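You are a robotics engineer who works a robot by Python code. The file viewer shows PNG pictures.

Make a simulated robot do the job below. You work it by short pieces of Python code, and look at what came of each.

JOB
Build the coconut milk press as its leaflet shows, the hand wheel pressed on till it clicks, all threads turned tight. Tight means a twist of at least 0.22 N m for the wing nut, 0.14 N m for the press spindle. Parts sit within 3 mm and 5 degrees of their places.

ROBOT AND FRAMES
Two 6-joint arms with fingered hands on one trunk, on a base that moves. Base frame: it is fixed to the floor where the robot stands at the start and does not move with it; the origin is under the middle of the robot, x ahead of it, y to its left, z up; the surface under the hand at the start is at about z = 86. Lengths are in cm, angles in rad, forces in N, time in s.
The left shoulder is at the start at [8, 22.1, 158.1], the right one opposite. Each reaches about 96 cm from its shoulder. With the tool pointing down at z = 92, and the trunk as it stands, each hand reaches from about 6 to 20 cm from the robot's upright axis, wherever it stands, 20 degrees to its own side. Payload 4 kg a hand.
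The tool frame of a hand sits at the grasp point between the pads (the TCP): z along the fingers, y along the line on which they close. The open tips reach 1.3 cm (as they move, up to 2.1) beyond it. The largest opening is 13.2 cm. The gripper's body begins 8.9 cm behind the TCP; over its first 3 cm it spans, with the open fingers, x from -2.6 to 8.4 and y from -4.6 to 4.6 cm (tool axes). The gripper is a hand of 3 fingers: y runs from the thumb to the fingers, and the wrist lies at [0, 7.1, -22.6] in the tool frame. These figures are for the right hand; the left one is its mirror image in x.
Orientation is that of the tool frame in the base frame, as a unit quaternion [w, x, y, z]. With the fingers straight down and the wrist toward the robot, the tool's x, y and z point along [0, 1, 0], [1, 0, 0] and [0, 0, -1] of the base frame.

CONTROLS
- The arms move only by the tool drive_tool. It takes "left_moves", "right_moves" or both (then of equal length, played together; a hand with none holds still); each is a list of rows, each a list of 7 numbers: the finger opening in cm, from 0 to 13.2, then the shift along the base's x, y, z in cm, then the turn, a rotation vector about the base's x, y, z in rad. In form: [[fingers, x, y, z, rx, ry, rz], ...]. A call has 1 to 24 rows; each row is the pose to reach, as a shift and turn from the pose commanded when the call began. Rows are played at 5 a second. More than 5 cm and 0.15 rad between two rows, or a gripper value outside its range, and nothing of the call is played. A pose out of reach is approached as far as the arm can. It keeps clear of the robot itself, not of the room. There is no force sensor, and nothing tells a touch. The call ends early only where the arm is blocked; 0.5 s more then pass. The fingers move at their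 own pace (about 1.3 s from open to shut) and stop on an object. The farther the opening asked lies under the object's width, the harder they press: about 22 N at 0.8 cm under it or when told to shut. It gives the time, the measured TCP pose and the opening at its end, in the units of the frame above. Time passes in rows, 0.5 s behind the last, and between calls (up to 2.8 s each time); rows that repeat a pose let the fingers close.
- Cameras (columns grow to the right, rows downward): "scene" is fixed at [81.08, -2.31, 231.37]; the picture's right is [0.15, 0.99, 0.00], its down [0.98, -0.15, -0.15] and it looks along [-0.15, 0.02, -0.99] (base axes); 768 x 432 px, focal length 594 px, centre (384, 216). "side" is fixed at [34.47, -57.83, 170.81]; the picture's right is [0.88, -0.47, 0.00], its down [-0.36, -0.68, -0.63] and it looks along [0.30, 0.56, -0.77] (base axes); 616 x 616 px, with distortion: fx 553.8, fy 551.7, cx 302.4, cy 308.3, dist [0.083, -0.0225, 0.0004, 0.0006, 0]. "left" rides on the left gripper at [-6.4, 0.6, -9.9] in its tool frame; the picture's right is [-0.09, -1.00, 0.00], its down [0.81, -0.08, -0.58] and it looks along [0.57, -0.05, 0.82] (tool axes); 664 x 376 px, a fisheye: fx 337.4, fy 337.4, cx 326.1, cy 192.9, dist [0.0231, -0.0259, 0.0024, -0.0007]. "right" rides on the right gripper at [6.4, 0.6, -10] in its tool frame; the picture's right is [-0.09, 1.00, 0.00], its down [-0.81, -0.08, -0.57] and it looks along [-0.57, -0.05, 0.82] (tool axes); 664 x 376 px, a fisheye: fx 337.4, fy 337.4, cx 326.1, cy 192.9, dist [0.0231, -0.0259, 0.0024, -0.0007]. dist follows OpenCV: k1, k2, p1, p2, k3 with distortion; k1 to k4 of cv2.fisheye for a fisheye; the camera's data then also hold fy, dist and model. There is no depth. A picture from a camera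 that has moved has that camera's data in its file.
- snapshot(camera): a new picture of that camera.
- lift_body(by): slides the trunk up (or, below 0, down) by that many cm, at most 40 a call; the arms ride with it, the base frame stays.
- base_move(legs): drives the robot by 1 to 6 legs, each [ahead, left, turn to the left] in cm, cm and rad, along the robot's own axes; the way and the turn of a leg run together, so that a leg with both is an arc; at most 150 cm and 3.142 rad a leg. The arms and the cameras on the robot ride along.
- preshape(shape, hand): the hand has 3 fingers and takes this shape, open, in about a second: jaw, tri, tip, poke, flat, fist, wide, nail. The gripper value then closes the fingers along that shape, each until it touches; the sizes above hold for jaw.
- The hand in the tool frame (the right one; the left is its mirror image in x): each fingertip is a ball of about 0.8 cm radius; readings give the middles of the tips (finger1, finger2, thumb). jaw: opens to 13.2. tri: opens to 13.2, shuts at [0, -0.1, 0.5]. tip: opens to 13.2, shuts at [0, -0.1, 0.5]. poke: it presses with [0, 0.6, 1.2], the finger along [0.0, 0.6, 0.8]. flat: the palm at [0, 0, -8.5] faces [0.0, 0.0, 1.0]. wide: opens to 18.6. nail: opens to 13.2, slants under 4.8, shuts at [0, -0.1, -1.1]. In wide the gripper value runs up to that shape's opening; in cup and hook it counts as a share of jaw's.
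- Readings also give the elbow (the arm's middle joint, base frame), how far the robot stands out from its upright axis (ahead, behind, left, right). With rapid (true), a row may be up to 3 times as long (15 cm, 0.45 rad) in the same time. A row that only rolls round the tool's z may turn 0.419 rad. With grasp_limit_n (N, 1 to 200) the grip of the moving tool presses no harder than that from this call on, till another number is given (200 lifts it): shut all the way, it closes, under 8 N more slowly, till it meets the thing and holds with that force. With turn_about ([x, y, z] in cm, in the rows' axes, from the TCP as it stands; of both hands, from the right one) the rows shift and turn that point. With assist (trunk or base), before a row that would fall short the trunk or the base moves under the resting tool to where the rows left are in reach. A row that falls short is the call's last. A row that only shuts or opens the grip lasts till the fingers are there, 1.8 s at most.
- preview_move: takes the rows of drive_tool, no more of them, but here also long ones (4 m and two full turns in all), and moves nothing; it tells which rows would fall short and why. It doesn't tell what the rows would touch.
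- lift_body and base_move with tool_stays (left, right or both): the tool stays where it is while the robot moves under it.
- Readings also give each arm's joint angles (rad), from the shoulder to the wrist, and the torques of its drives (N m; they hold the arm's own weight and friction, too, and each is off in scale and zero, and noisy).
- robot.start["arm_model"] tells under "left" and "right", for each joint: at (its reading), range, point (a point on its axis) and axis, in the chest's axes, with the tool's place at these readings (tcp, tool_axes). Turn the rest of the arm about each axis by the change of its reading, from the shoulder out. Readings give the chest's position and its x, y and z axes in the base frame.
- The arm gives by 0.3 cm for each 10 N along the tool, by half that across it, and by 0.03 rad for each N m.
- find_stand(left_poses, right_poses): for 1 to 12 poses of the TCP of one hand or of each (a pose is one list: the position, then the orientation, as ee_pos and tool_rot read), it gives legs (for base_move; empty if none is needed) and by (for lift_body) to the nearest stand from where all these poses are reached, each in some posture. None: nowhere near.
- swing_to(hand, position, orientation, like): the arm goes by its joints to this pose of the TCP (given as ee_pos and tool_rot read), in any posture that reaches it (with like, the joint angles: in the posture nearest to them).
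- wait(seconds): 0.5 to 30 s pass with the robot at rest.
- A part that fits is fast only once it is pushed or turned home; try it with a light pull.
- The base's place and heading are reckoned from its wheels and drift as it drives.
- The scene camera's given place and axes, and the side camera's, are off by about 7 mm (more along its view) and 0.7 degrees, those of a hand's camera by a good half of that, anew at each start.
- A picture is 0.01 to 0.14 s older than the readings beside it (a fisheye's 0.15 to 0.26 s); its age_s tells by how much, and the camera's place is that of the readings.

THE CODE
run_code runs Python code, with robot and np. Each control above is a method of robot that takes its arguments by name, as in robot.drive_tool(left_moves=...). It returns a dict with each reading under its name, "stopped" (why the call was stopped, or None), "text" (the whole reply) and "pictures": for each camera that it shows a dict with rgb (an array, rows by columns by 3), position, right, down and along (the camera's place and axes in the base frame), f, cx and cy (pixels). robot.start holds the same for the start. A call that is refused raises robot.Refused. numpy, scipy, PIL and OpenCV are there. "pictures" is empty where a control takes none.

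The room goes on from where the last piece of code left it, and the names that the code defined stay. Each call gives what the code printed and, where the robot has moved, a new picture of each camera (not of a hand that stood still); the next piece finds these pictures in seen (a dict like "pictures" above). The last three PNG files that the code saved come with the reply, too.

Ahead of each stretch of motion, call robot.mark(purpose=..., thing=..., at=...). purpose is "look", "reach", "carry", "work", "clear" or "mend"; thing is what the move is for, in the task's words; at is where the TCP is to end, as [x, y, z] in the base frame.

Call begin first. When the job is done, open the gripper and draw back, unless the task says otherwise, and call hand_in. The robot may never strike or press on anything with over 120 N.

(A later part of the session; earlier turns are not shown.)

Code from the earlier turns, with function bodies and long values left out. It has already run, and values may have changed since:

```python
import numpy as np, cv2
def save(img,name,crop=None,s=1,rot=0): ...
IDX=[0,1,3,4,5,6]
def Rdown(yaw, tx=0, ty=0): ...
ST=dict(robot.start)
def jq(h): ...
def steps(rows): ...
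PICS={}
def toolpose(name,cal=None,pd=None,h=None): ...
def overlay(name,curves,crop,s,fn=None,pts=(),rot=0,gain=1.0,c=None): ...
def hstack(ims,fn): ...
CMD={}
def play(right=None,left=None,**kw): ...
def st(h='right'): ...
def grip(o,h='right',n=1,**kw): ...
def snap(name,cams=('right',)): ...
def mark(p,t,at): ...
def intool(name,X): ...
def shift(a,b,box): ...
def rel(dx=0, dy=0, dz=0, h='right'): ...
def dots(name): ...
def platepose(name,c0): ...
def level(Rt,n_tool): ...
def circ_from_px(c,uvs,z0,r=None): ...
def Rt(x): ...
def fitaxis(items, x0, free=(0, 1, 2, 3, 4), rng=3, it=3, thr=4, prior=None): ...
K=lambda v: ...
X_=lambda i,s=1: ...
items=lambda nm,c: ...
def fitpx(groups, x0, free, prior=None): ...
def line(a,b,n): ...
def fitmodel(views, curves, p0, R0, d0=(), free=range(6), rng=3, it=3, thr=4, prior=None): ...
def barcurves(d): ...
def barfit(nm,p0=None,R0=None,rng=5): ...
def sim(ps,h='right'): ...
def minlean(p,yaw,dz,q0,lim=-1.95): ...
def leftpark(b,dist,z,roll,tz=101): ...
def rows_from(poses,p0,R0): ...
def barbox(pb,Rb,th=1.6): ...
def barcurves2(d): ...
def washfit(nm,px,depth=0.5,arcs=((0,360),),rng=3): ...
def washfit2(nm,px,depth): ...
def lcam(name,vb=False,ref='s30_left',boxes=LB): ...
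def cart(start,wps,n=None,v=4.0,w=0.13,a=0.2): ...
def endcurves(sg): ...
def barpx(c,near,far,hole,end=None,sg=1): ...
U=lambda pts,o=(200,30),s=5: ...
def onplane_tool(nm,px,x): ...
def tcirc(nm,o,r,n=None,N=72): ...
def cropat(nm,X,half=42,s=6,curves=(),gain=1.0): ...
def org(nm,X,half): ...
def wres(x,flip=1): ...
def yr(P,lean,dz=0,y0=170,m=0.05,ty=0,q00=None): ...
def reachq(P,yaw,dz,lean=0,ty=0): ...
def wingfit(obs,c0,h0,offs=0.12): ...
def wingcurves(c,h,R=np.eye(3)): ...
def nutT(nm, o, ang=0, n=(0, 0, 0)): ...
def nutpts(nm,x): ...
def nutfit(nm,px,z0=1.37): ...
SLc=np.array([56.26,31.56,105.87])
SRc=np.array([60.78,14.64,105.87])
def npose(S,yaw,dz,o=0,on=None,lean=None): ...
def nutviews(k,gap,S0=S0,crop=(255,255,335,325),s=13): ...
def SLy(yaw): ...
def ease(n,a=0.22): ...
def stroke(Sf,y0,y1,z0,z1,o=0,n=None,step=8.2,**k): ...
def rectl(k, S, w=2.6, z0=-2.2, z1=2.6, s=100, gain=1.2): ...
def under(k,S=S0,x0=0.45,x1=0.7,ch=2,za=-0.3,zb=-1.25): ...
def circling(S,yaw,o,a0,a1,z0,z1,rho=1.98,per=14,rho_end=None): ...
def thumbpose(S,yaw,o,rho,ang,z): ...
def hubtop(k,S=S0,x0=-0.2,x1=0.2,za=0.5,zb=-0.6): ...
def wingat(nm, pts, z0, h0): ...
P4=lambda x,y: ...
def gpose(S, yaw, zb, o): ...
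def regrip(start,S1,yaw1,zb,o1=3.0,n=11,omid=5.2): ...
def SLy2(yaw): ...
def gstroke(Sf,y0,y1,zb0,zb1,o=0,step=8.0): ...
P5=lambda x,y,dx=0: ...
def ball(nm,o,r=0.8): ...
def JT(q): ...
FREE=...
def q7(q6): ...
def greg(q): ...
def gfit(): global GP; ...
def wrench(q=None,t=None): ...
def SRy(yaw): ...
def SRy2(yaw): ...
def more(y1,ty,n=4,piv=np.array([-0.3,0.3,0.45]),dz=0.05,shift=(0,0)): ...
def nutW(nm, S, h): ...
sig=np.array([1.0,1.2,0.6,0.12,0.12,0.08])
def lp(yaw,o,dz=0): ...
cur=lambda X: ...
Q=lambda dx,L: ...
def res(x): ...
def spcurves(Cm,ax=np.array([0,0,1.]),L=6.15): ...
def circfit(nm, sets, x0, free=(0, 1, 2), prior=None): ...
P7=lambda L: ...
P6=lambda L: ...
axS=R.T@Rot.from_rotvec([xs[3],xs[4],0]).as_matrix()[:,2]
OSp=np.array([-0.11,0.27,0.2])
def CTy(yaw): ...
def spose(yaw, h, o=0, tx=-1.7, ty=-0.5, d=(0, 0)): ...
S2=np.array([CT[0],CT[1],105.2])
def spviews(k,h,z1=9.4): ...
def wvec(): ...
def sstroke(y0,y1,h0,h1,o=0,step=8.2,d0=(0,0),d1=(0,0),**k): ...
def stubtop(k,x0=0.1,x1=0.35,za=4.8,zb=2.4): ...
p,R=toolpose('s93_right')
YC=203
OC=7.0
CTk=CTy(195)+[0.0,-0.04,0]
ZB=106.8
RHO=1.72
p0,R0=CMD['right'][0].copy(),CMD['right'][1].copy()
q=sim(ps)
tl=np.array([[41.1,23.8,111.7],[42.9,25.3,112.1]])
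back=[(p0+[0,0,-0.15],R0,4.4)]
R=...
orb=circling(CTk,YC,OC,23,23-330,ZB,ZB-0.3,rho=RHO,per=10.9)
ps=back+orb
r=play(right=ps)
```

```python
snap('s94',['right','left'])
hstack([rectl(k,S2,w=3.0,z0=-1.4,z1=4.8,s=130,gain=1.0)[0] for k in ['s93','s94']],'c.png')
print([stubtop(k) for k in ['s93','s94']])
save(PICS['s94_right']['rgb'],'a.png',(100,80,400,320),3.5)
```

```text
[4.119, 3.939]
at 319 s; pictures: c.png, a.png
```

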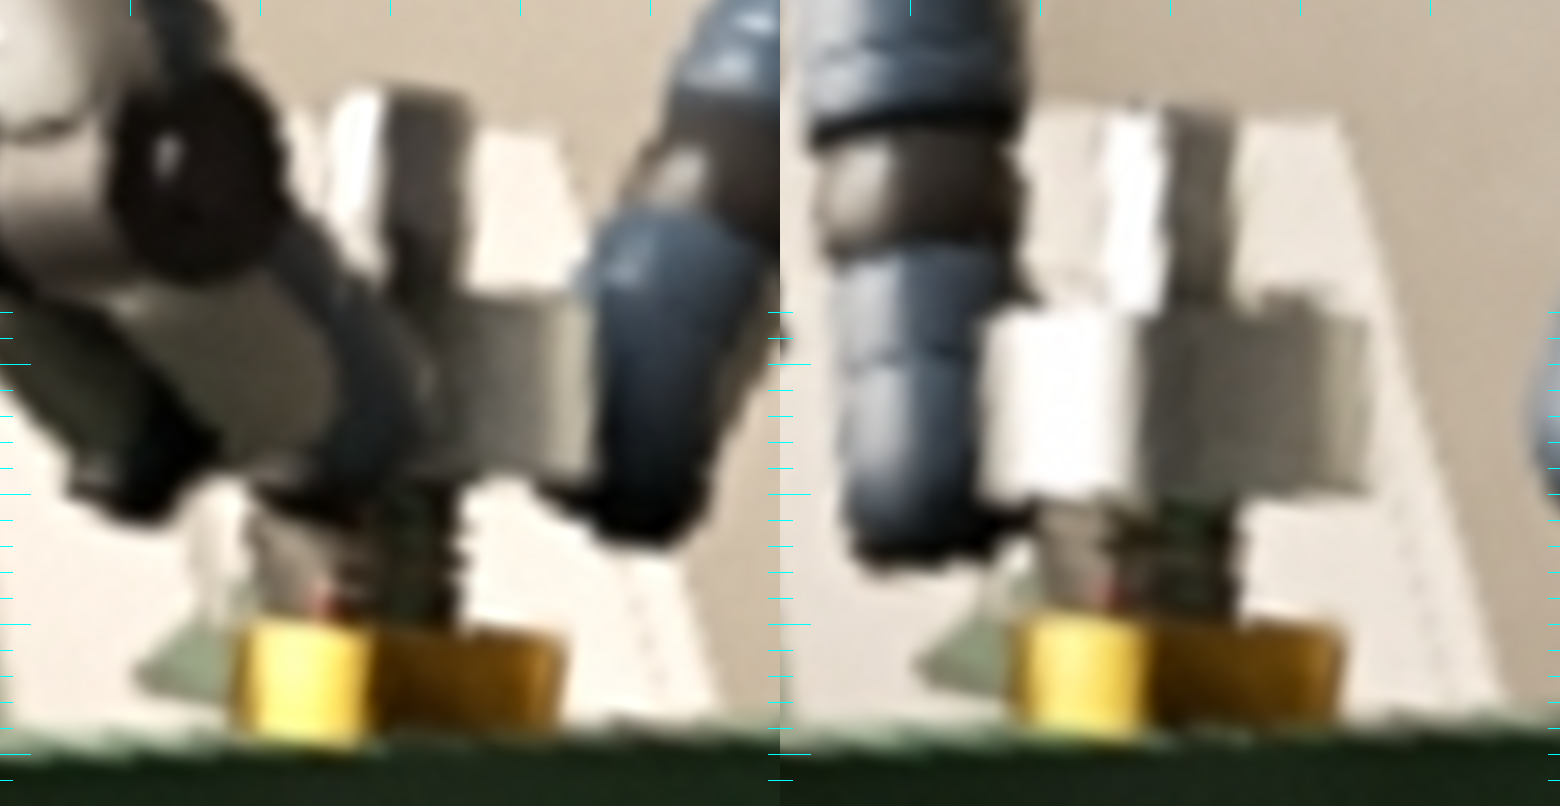

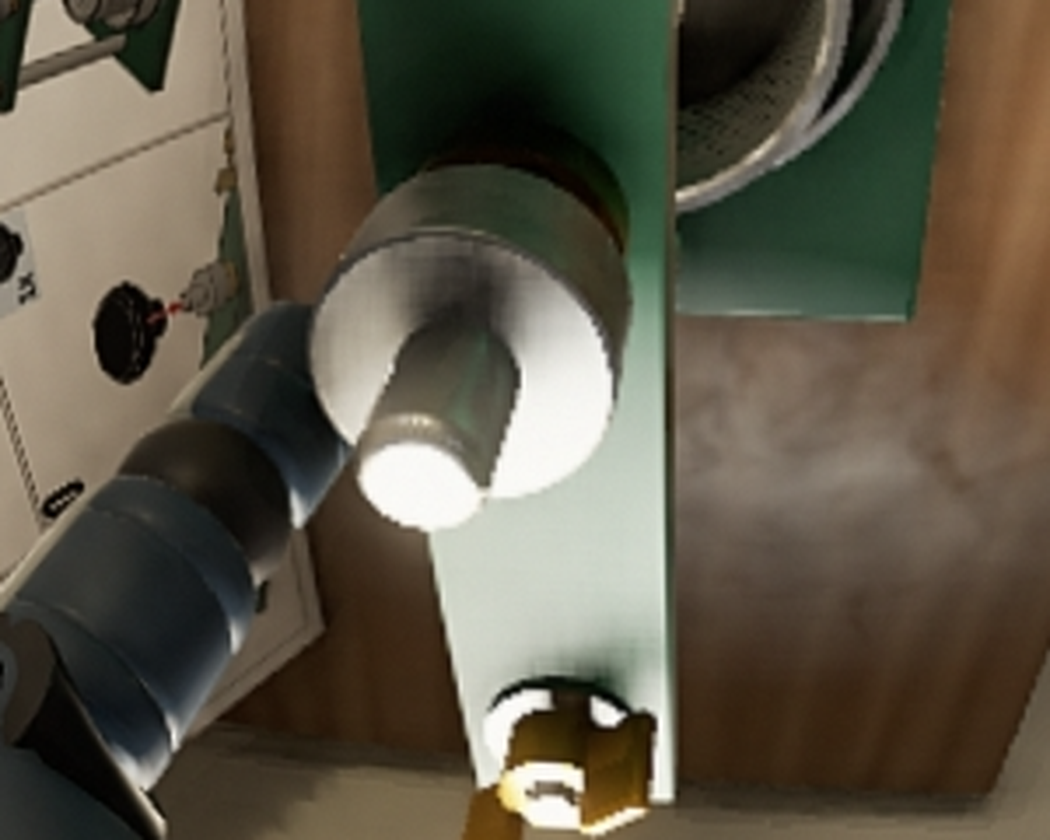

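```python
def orbit(S,yaw,o,a0,a1,z0,z1,n,rx=1.72,ry=1.25):
    R=Rdown(yaw); out=[]
    for i in range(1,n+1):
        f=i/n; a=np.radians(a0+(a1-a0)*f); d=R.T@np.array([np.cos(a),np.sin(a),0]); v=R@np.array([rx*d[0],ry*d[1],0])
        out.append(thumbpose(S,yaw,o,np.linalg.norm(v),np.degrees(np.arctan2(v[1],v[0])),z0+(z1-z0)*f))
    return out
ps=orbit(CTk,YC,OC,53,53-720,ZB-0.3,ZB-0.88,24)
mark('work','press spindle',ps[-1][0])
r=play(right=ps); st(); print(r['stopped'],wrench(),ST['right_fingertips'])
```

```text
t 324.0 right [ 55.27  22.38 106.34] yaw -157.0 err [ 0.13 -0.19  0.06] [-2.  4.  0.] open 7.76 q [-0.75  0.32  1.52 -0.36 -1.24 -2.59] chest 158.07
None F [-3.  -1.2  1.1] twist(cw) 0.05 [[1.27, 4.3, 0.46], [-1.2, 4.24, 0.44], [0.03, -5.47, 0.28]]
at 324 s; pictures: scene, right, side
```

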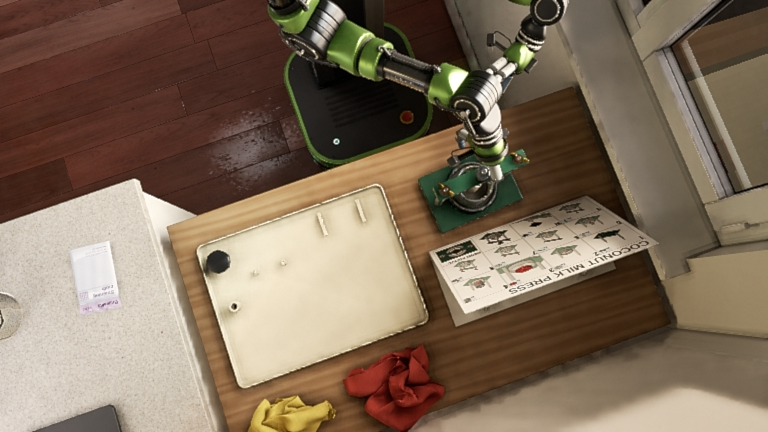

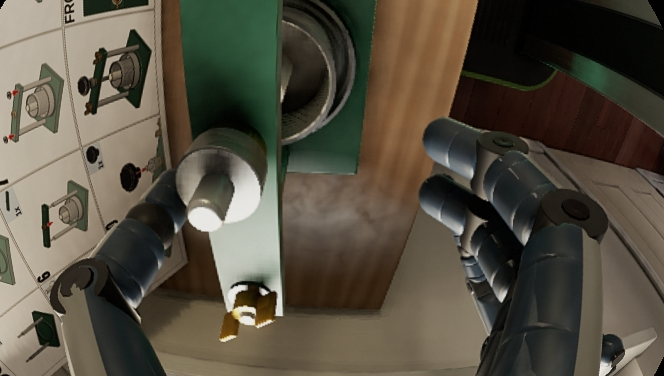

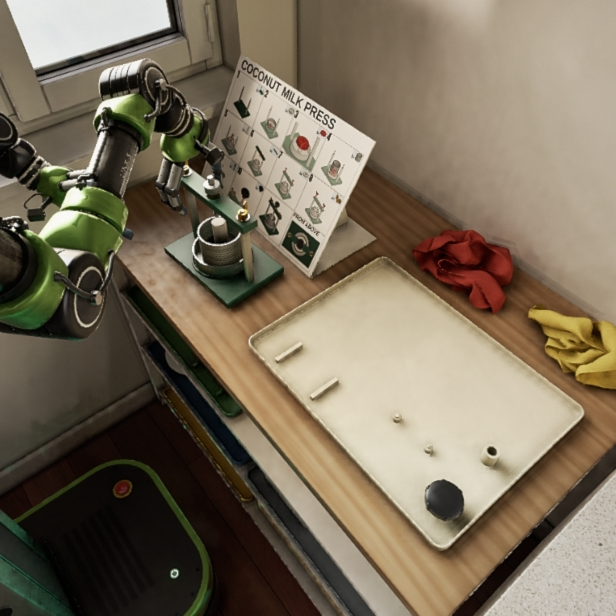

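```python
snap('s95',['right','left'])
hstack([rectl(k,S2,w=3.0,z0=-1.4,z1=4.8,s=130,gain=1.0)[0] for k in ['s94','s95']],'c.png')
print([stubtop(k) for k in ['s94','s95']])
```

```text
[3.939, 3.342]
at 324 s; pictures: c.png
```

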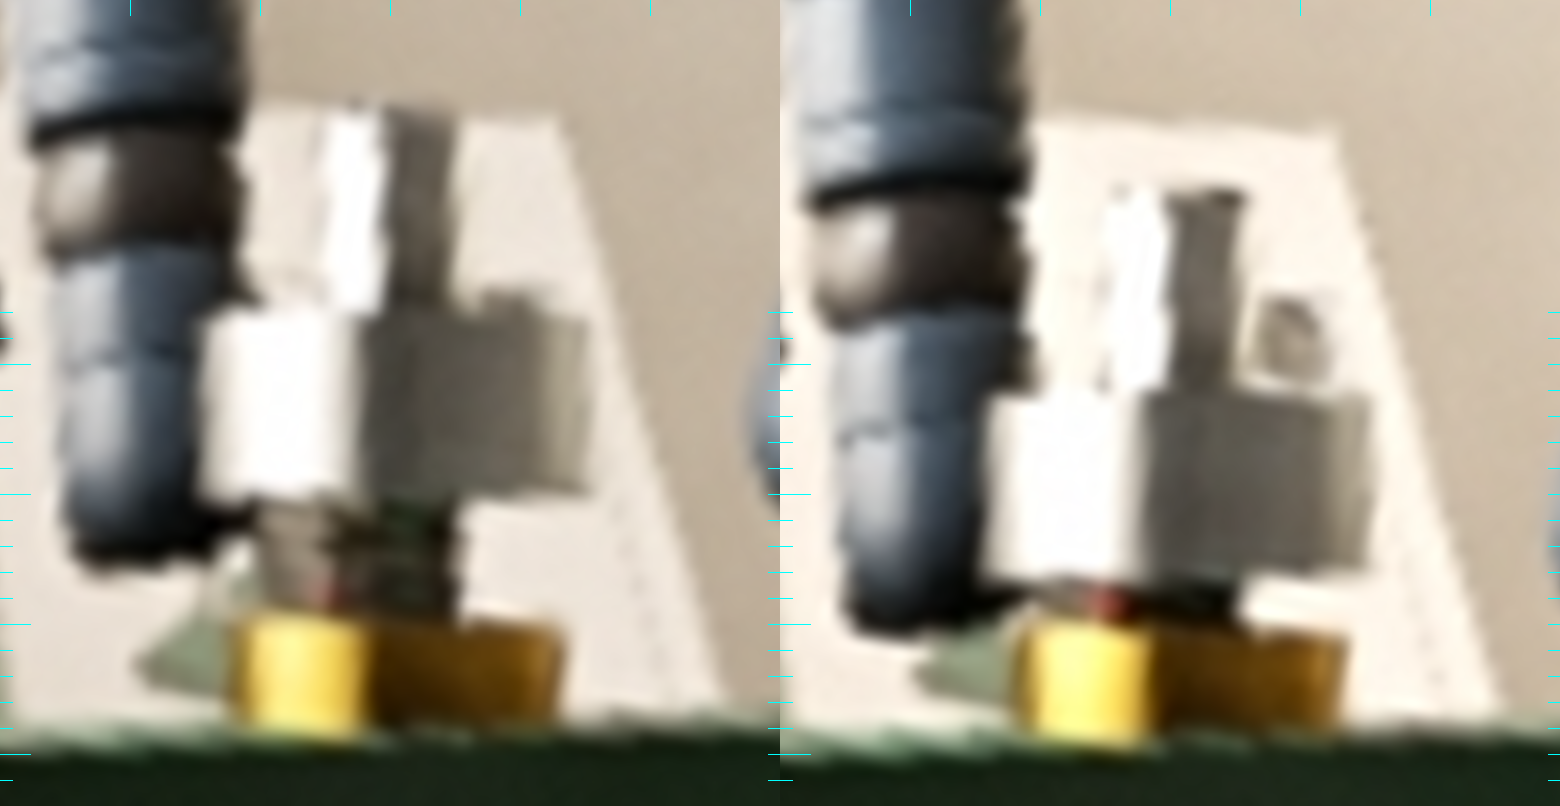

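```python
ps=orbit(CTk,YC,OC,53,53-390,ZB-0.88,ZB-1.15,13)
OSg=np.array([-0.1,0.24,0.45])
def cpose(yaw,zm,o):  # zm: commanded height of the collar's middle
    R=Rdown(yaw); S=CTy(yaw)+[0,-0.04,0]; return (np.array([S[0],S[1],zm])-R@OSg,R,o)
ZM=105.1+0.08+0.72
a=ps[-1]; b=cpose(215,ZM,4.4); ps2=[]
for f in ease(4):
    ps2.append((a[0]+(b[0]-a[0])*f,Rdown(YC+(215-YC)*f),np.interp(f,[0,0.5,1],[OC,OC-0.4,4.4])))
for p,R,o in ps2: print([round(float(np.linalg.norm((p+R@[x,y,0]-CTk)[:2])),1) for x,y in ((0,-o/2-0.9),(1.2,o/2+0.8),(-1.2,o/2+0.8))],end=' | ')
mark('work','press spindle',ps2[-1][0])
r=play(right=ps+ps2); st(); print(r['stopped'],wrench(),ST['right_fingertips'])
```

```text
[1.8, 6.8, 6.8] | [2.8, 5.7, 5.7] | [3.1, 4.1, 4.1] | [3.4, 3.0, 2.9] | t 328.4 right [ 59.03  23.01 106.29] yaw -145.4 err [ 0.14 -0.18 -0.06] [-2. 10. -8.] open 4.34 q [-0.67  0.38  1.43 -0.18 -1.14 -2.87] chest 158.27
None F [ 0.4 -0.2  0.1] twist(cw) 0.06 [[1.14, 2.89, 0.51], [-1.18, 2.95, 0.51], [0.01, -3.16, 0.43]]
at 328 s; pictures: scene, right, side
```

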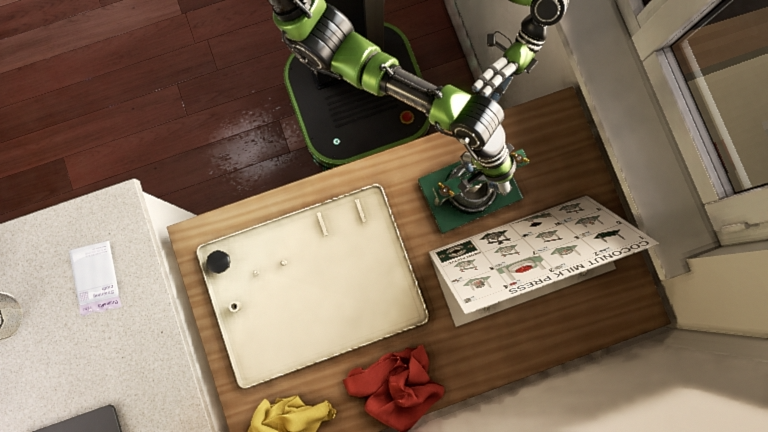

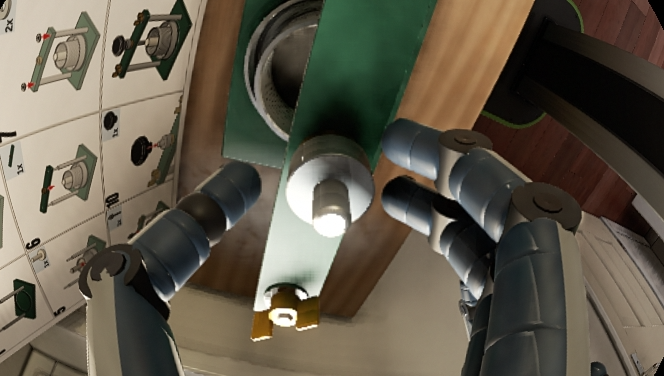

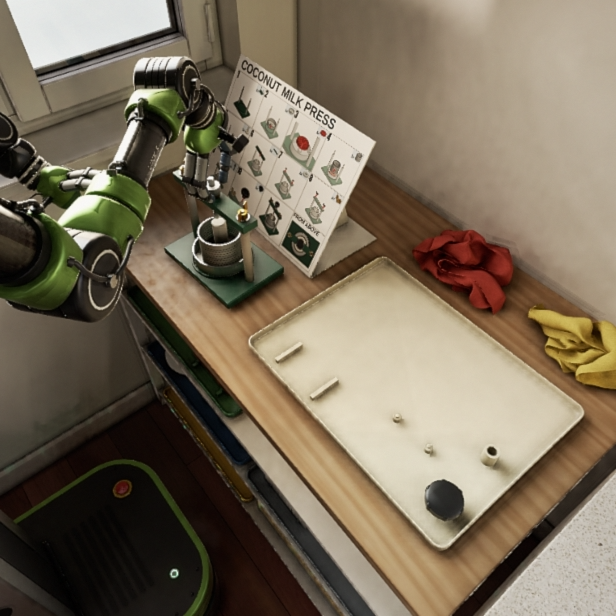

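```python
snap('s96',['right','left']); FREE.append((list(jq('right')[IDX]),list(np.array(ST['right_joint torques'])[IDX]))); gfit()
hstack([rectl(k,S2,w=3.0,z0=-1.4,z1=4.8,s=130,gain=1.0)[0] for k in ['s95','s96']],'c.png')
print([stubtop(k) for k in ['s95','s96']])
p,R=toolpose('s96_right'); overlay('s96_right',spcurves(p+R@OSg)[:2],(250,100,410,250),6,'a.png')
```

```text
[3.342, 3.04]
at 328 s; pictures: c.png, a.png
```

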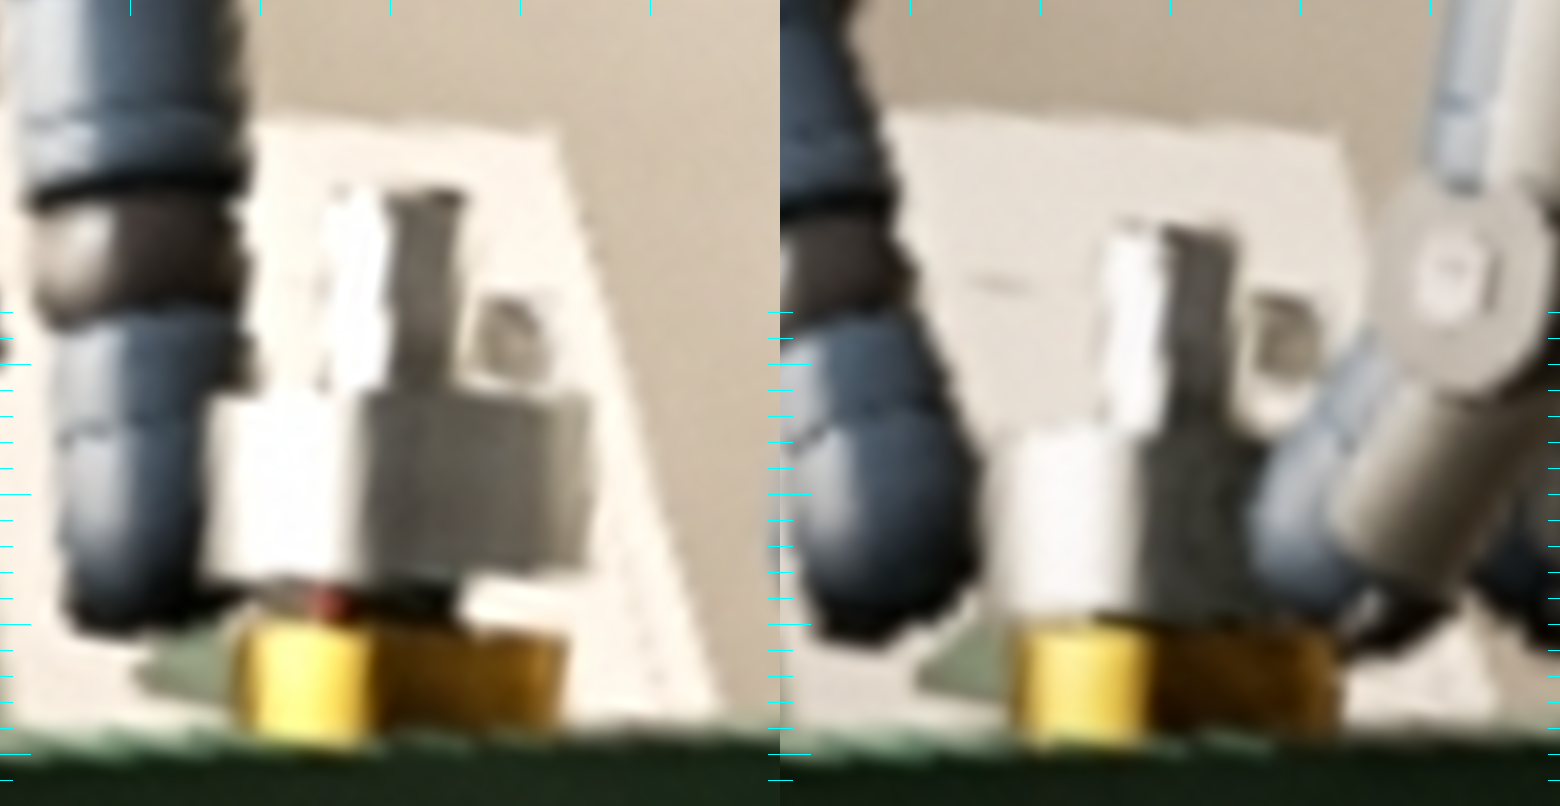

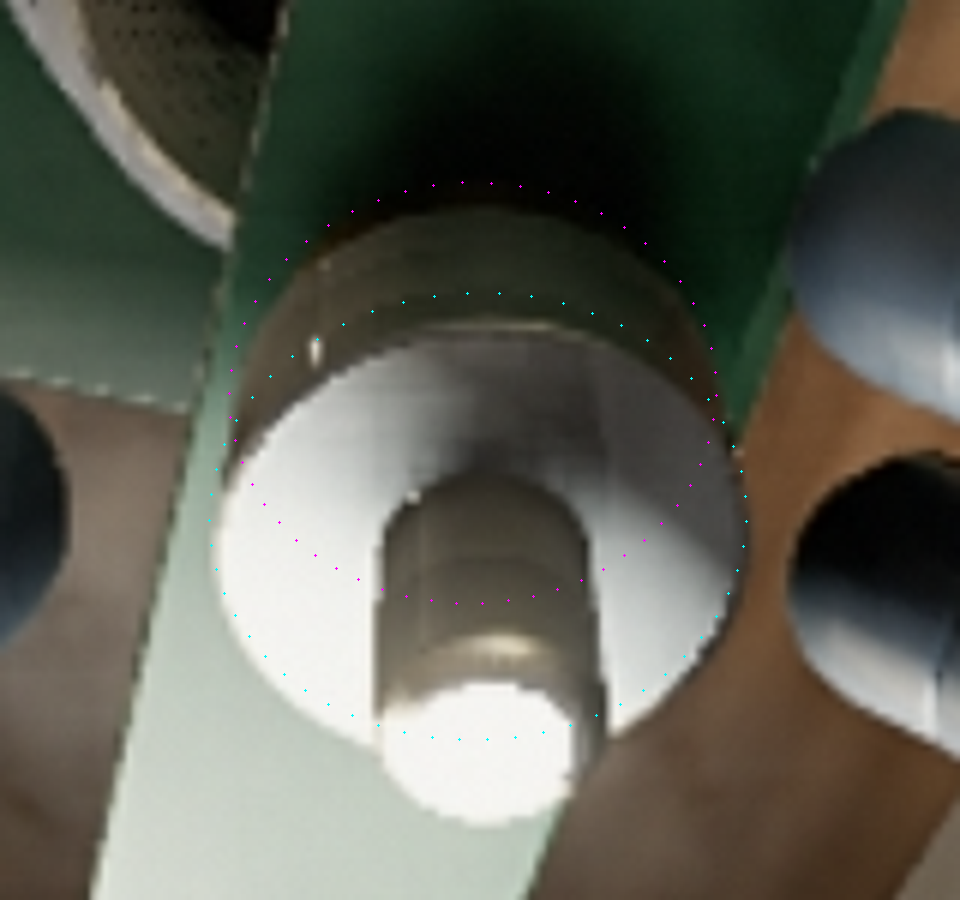

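```python
c4=Rdown(215)@np.array([-0.12,0,0])
def cpose(yaw,zm,o):
    R=Rdown(yaw); S=CTy(yaw)+[0,-0.04,0]+c4*np.clip((yaw-150)/65,0,1); return (np.array([S[0],S[1],zm])-R@OSg,R,o)
def cstroke(y0,y1,z0,z1,o=0,step=8.2):
    n=2
    while np.abs(np.diff(np.r_[0,ease(n)])).max()*abs(y1-y0)>step: n+=1
    return [cpose(y0+(y1-y0)*f,z0+(z1-z0)*f,o) for f in ease(n)]
ps=cstroke(215,110,ZM+0.05,ZM-0.03); print(sim(ps)[-1].round(2))
mark('work','press spindle',ps[-1][0])
r=play(right=[cpose(215,ZM+0.05,0)]*3+ps,grasp_limit_n=15); st(); print(r['stopped'],wrench(),ST['right_joint torques'],ST['right_fingertips'])
TqB=np.array(ST['right_joint torques'])[IDX]; QB=jq('right')
```

```text
[-0.74  0.7   0.89 -0.61 -1.96 -1.12  0.  ]
t 332.8 right [ 58.51  22.71 106.39] yaw 110.3 err [ 0.   -0.09  0.07] [4. 1. 5.] open 2.23 q [-0.74  0.69  0.92 -0.62 -1.96 -1.12] chest 158.26
None F [2.2 1.5 4.9] twist(cw) 0.23 [0.33, 25.03, -0.57, 9.88, -0.95, -0.07, 0.42] [[1.18, 1.57, 0.41], [-1.21, 2.17, 0.48], [0.04, -1.77, 0.3]]
at 333 s; pictures: scene, right, side
```

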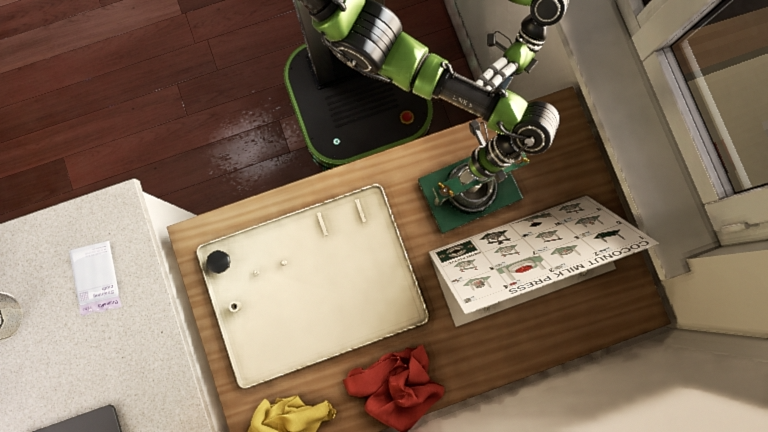

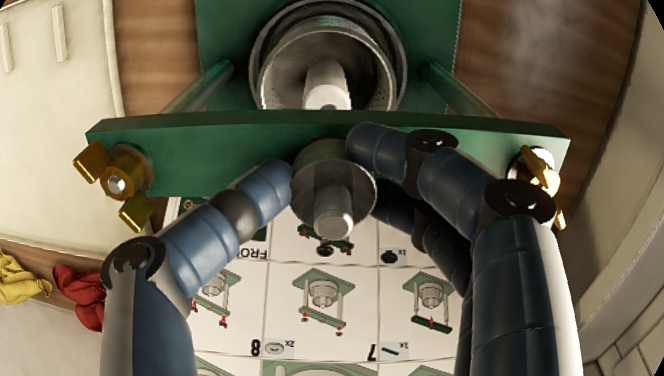

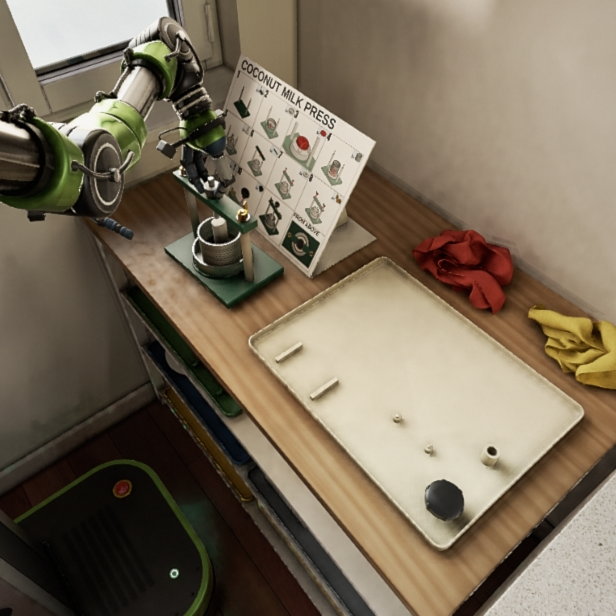

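```python
snap('s97',['right','left'])
hstack([rectl(k,S2,w=3.0,z0=-1.4,z1=4.8,s=130,gain=1.0)[0] for k in ['s96','s97']],'c.png')
print([stubtop(k) for k in ['s96','s97']])
p,R=toolpose('s97_right'); overlay('s97_right',spcurves(p+R@OSg)[:2],(250,100,410,250),6,'a.png',gain=1.5)
```

```text
[3.04, 3.01]
at 333 s; pictures: c.png, a.png
```

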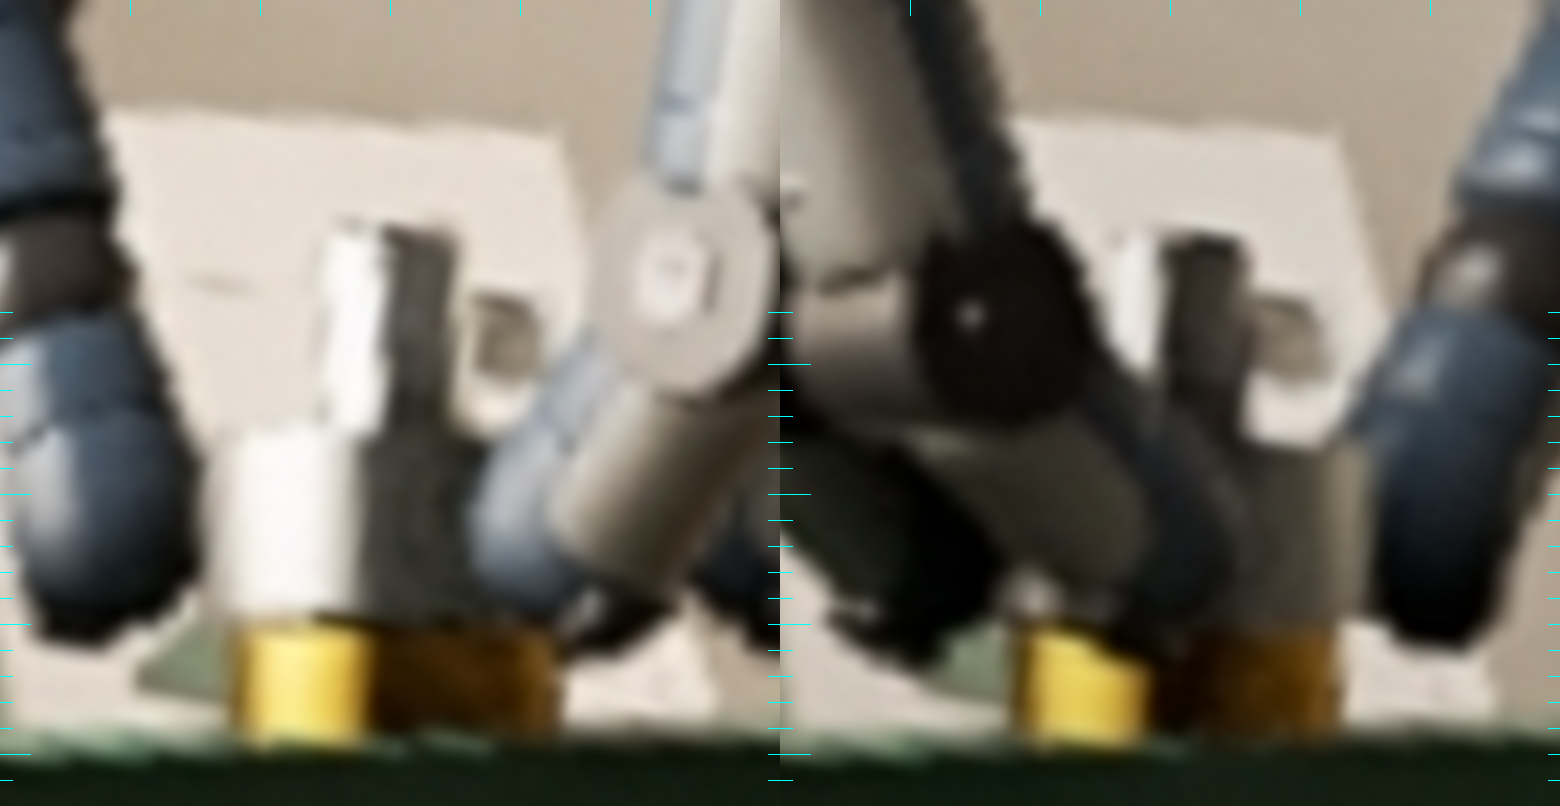

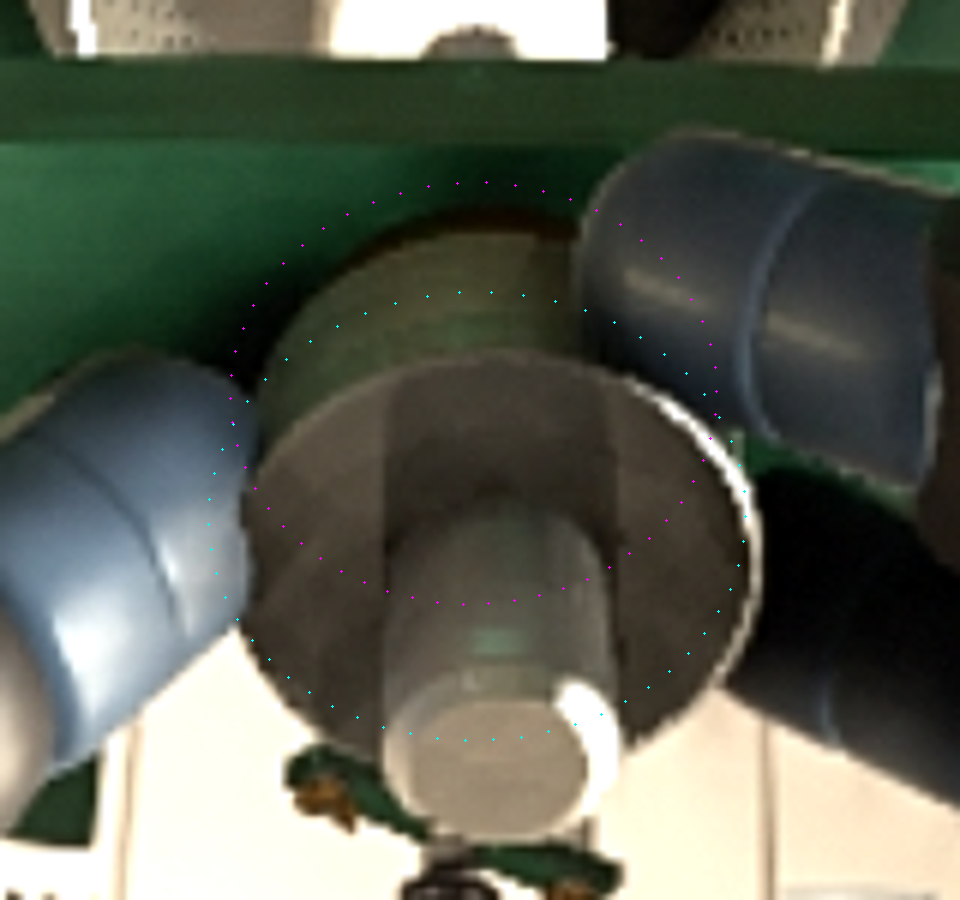

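```python
grip(4.0)
TqC=np.array(ST['right_joint torques'])[IDX]; FREE.append((list(jq('right')[IDX]),list(TqC))); gfit()
def dwrench(Q,Ta,Tb):
    J=JT(Q); A=np.vstack([J/sig[:,None],np.diag([0,0,0,1/0.12,1/0.12,0])]); return np.linalg.lstsq(A,np.r_[(Ta-Tb)/sig,np.zeros(6)],rcond=None)[0].round(2)
print('by release',dwrench(QB,TqB,TqC),wrench(QB[IDX],TqB))
ZM2=ZM-0.12
ps=cstroke(110,182,ZM-0.03,ZM2,o=4.0)
r=play(right=ps); FREE.append((list(jq('right')[IDX]),list(np.array(ST['right_joint torques'])[IDX]))); gfit()
LOG=[]
r=play(right=[cpose(182,ZM2,0)]*3+cstroke(182,152,ZM2,ZM2-0.02),grasp_limit_n=200); st(); print(wrench(),ST['right_joint torques'],ST['right_fingertips']); LOG.append((jq('right')[IDX],np.array(ST['right_joint torques'])[IDX]))
```

```text
t 334.0 right [ 58.59  22.73 106.58] yaw 109.7 err [ 0.08 -0.07  0.26] [ 6. -1. -5.] open 4.01 q [-0.74  0.7   0.91 -0.61 -1.96 -1.12] chest 158.27
tips [[1.16, 2.77, 0.42], [-1.25, 2.79, 0.57], [0.13, -2.95, 0.37]]
by release [ 2.78  1.03  2.82  0.01  0.02 -0.26] F [2.2 1.5 4.7] twist(cw) 0.23
t 339.2 right [ 58.58  22.57 106.26] yaw 152.0 err [-0.1  -0.29  0.05] [0. 7. 0.] open 2.12 q [-0.76  0.52  1.19 -0.69 -1.6  -1.77] chest 158.11
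F [2.4 4.8 2.7] twist(cw) 0.18 [-2.19, 24.27, 0.14, 9.47, -0.59, 1.0, 0.64] [[1.19, 1.27, 0.46], [-1.2, 2.03, 0.44], [-0.01, -1.74, 0.29]]
at 339 s; pictures: scene, right, side
```

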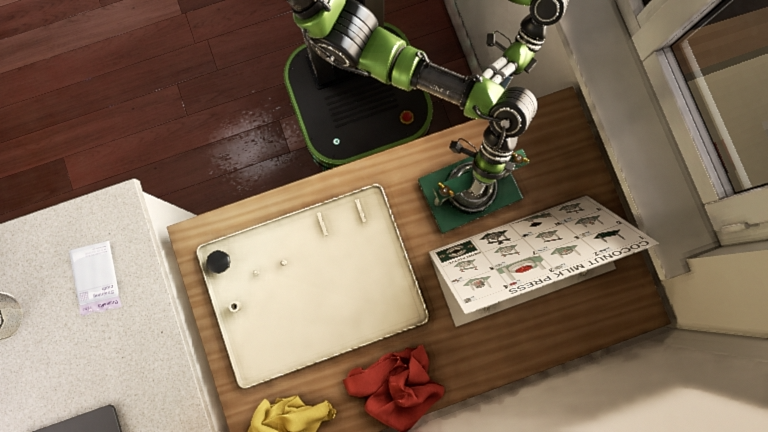

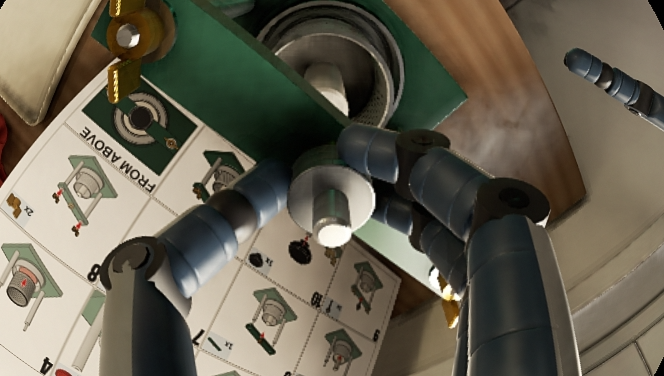

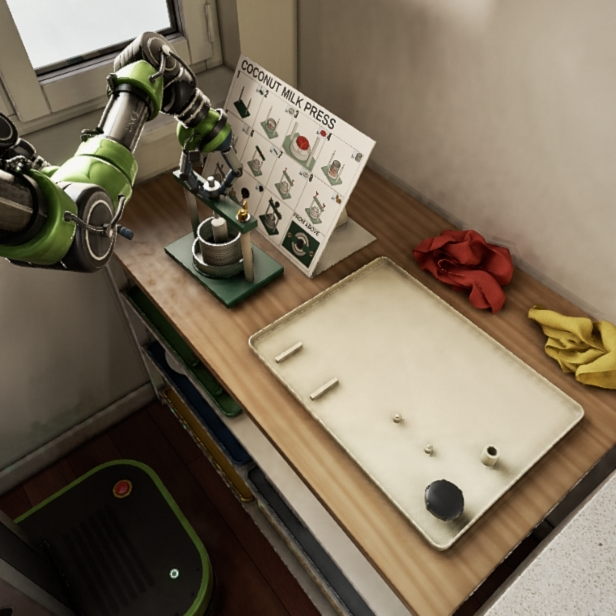

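```python
snap('s98',['right','left'])
hstack([rectl(k,S2,w=3.0,z0=-1.4,z1=4.8,s=130,gain=1.0)[0] for k in ['s97','s98']],'c.png')
print([stubtop(k) for k in ['s96','s97','s98']])
p,R=toolpose('s98_right'); overlay('s98_right',spcurves(p+R@OSg)[:2],(250,100,410,250),6,'a.png',gain=1.2)
```

```text
[3.04, 3.01, 2.77]
at 339 s; pictures: c.png, a.png
```

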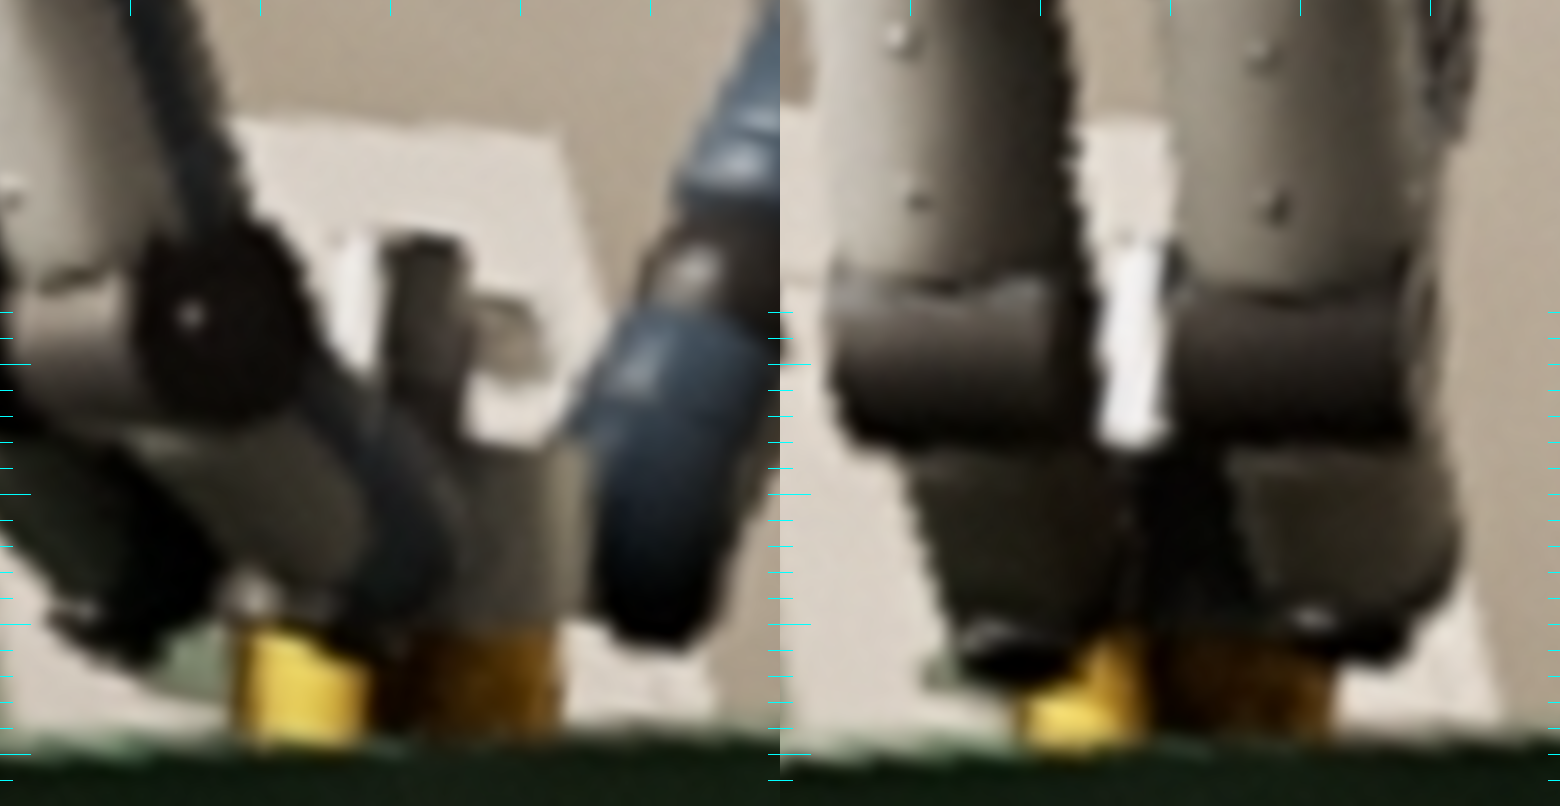

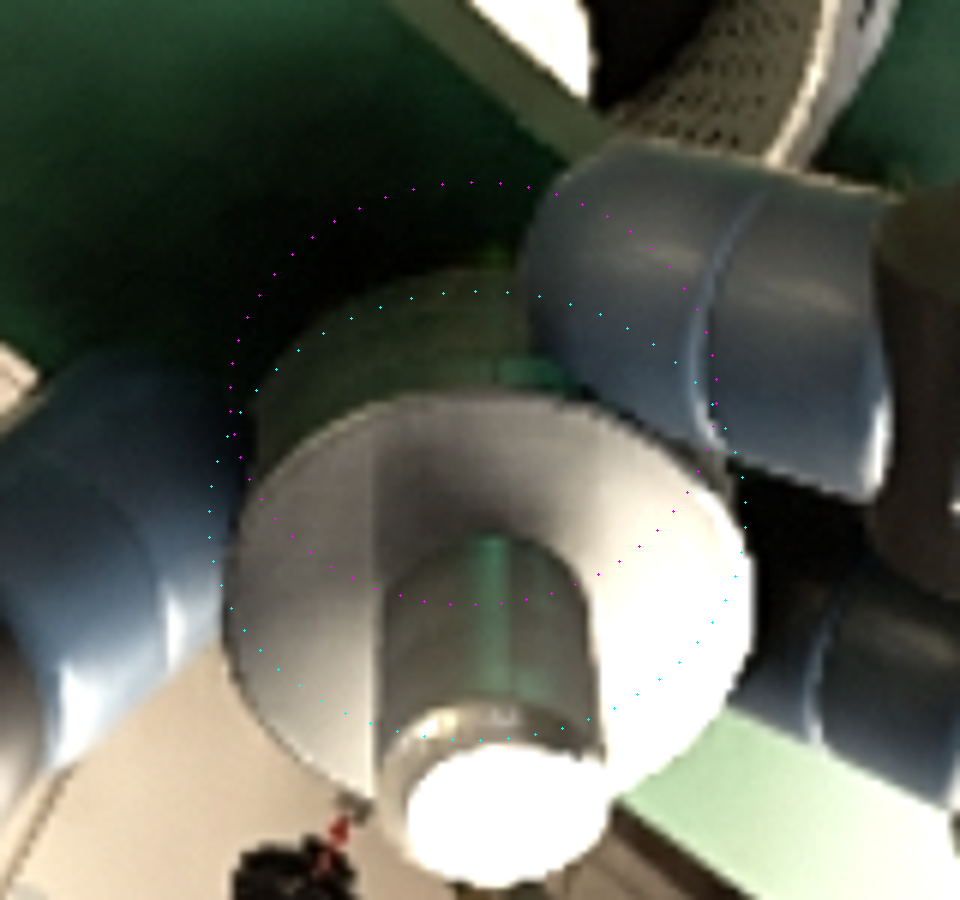

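```python
for y0,y1 in ((152,134),(134,116)):
    r=play(right=cstroke(y0,y1,ZM2-0.02,ZM2-0.02)); st(); print(wrench(),ST['right_joint torques'],ST['right_fingertips']); LOG.append((jq('right')[IDX],np.array(ST['right_joint torques'])[IDX]))
```

```text
t 340.4 right [ 58.42  22.35 106.25] yaw 134.2 err [-0.19 -0.47  0.04] [5. 4. 3.] open 2.0 q [-0.76  0.59  1.09 -0.7  -1.77 -1.5 ] chest 158.15
F [7.5 8.  1.4] twist(cw) 0.45 [0.38, 27.25, -0.29, 10.39, -0.95, 1.91, 1.38] [[1.23, 1.0, 0.3], [-1.27, 2.26, 0.59], [0.01, -1.65, 0.25]]
t 341.7 right [ 58.04  22.43 106.2 ] yaw 116.1 err [-0.5  -0.37 -0.01] [2. 9. 2.] open 1.99 q [-0.75  0.66  0.96 -0.64 -1.92 -1.22] chest 158.1
F [9.6 5.9 1.5] twist(cw) 0.31 [1.06, 27.91, 0.27, 10.13, -1.6, 1.83, 1.31] [[1.16, 0.7, 0.25], [-1.27, 2.26, 0.59], [-0.01, -1.55, 0.18]]
at 342 s; pictures: scene, right, side
```

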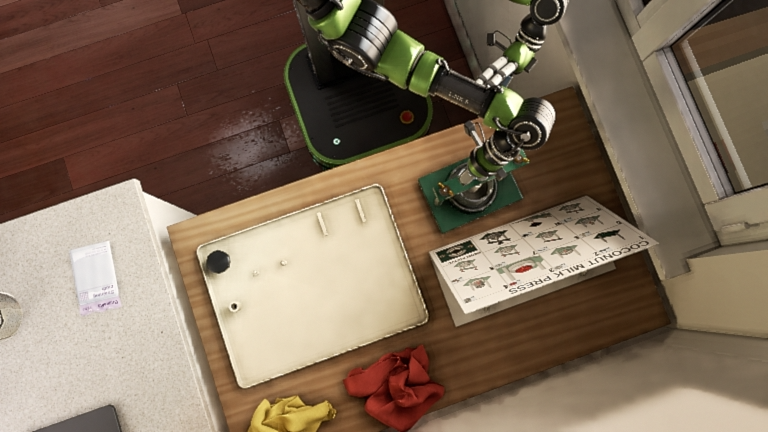

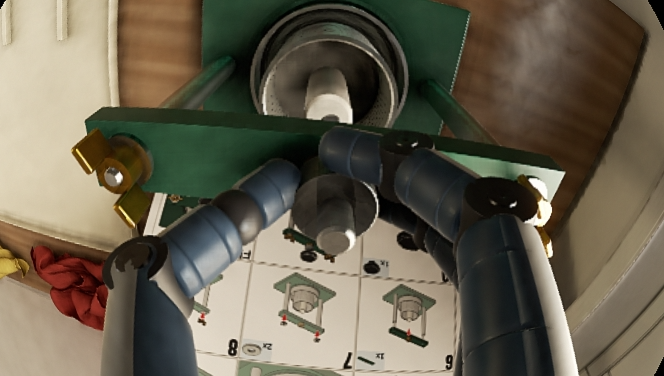

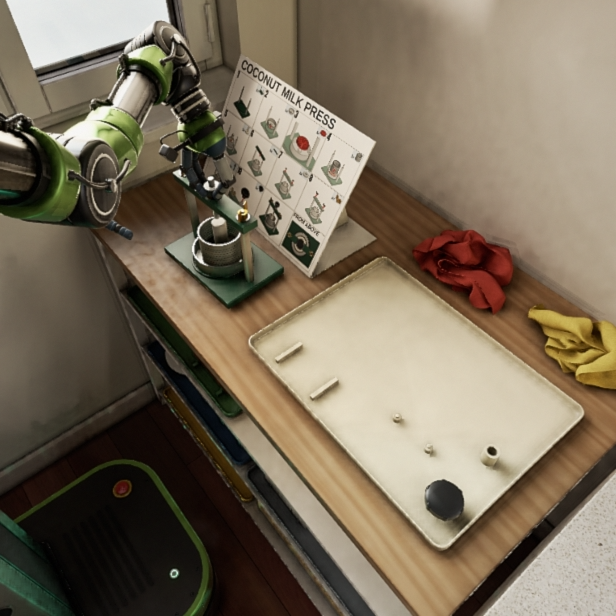

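```python
snap('s99',['right','left'])
hstack([rectl(k,S2,w=3.0,z0=-1.4,z1=4.8,s=130,gain=1.0)[0] for k in ['s97','s99']],'c.png')
print([stubtop(k) for k in ['s96','s97','s99']])
p,R=toolpose('s99_right'); overlay('s99_right',spcurves(p+R@OSg)[:2],(250,100,410,260),6,'a.png',gain=1.5)
```

```text
[3.04, 3.01, 2.93]
at 342 s; pictures: c.png, a.png
```

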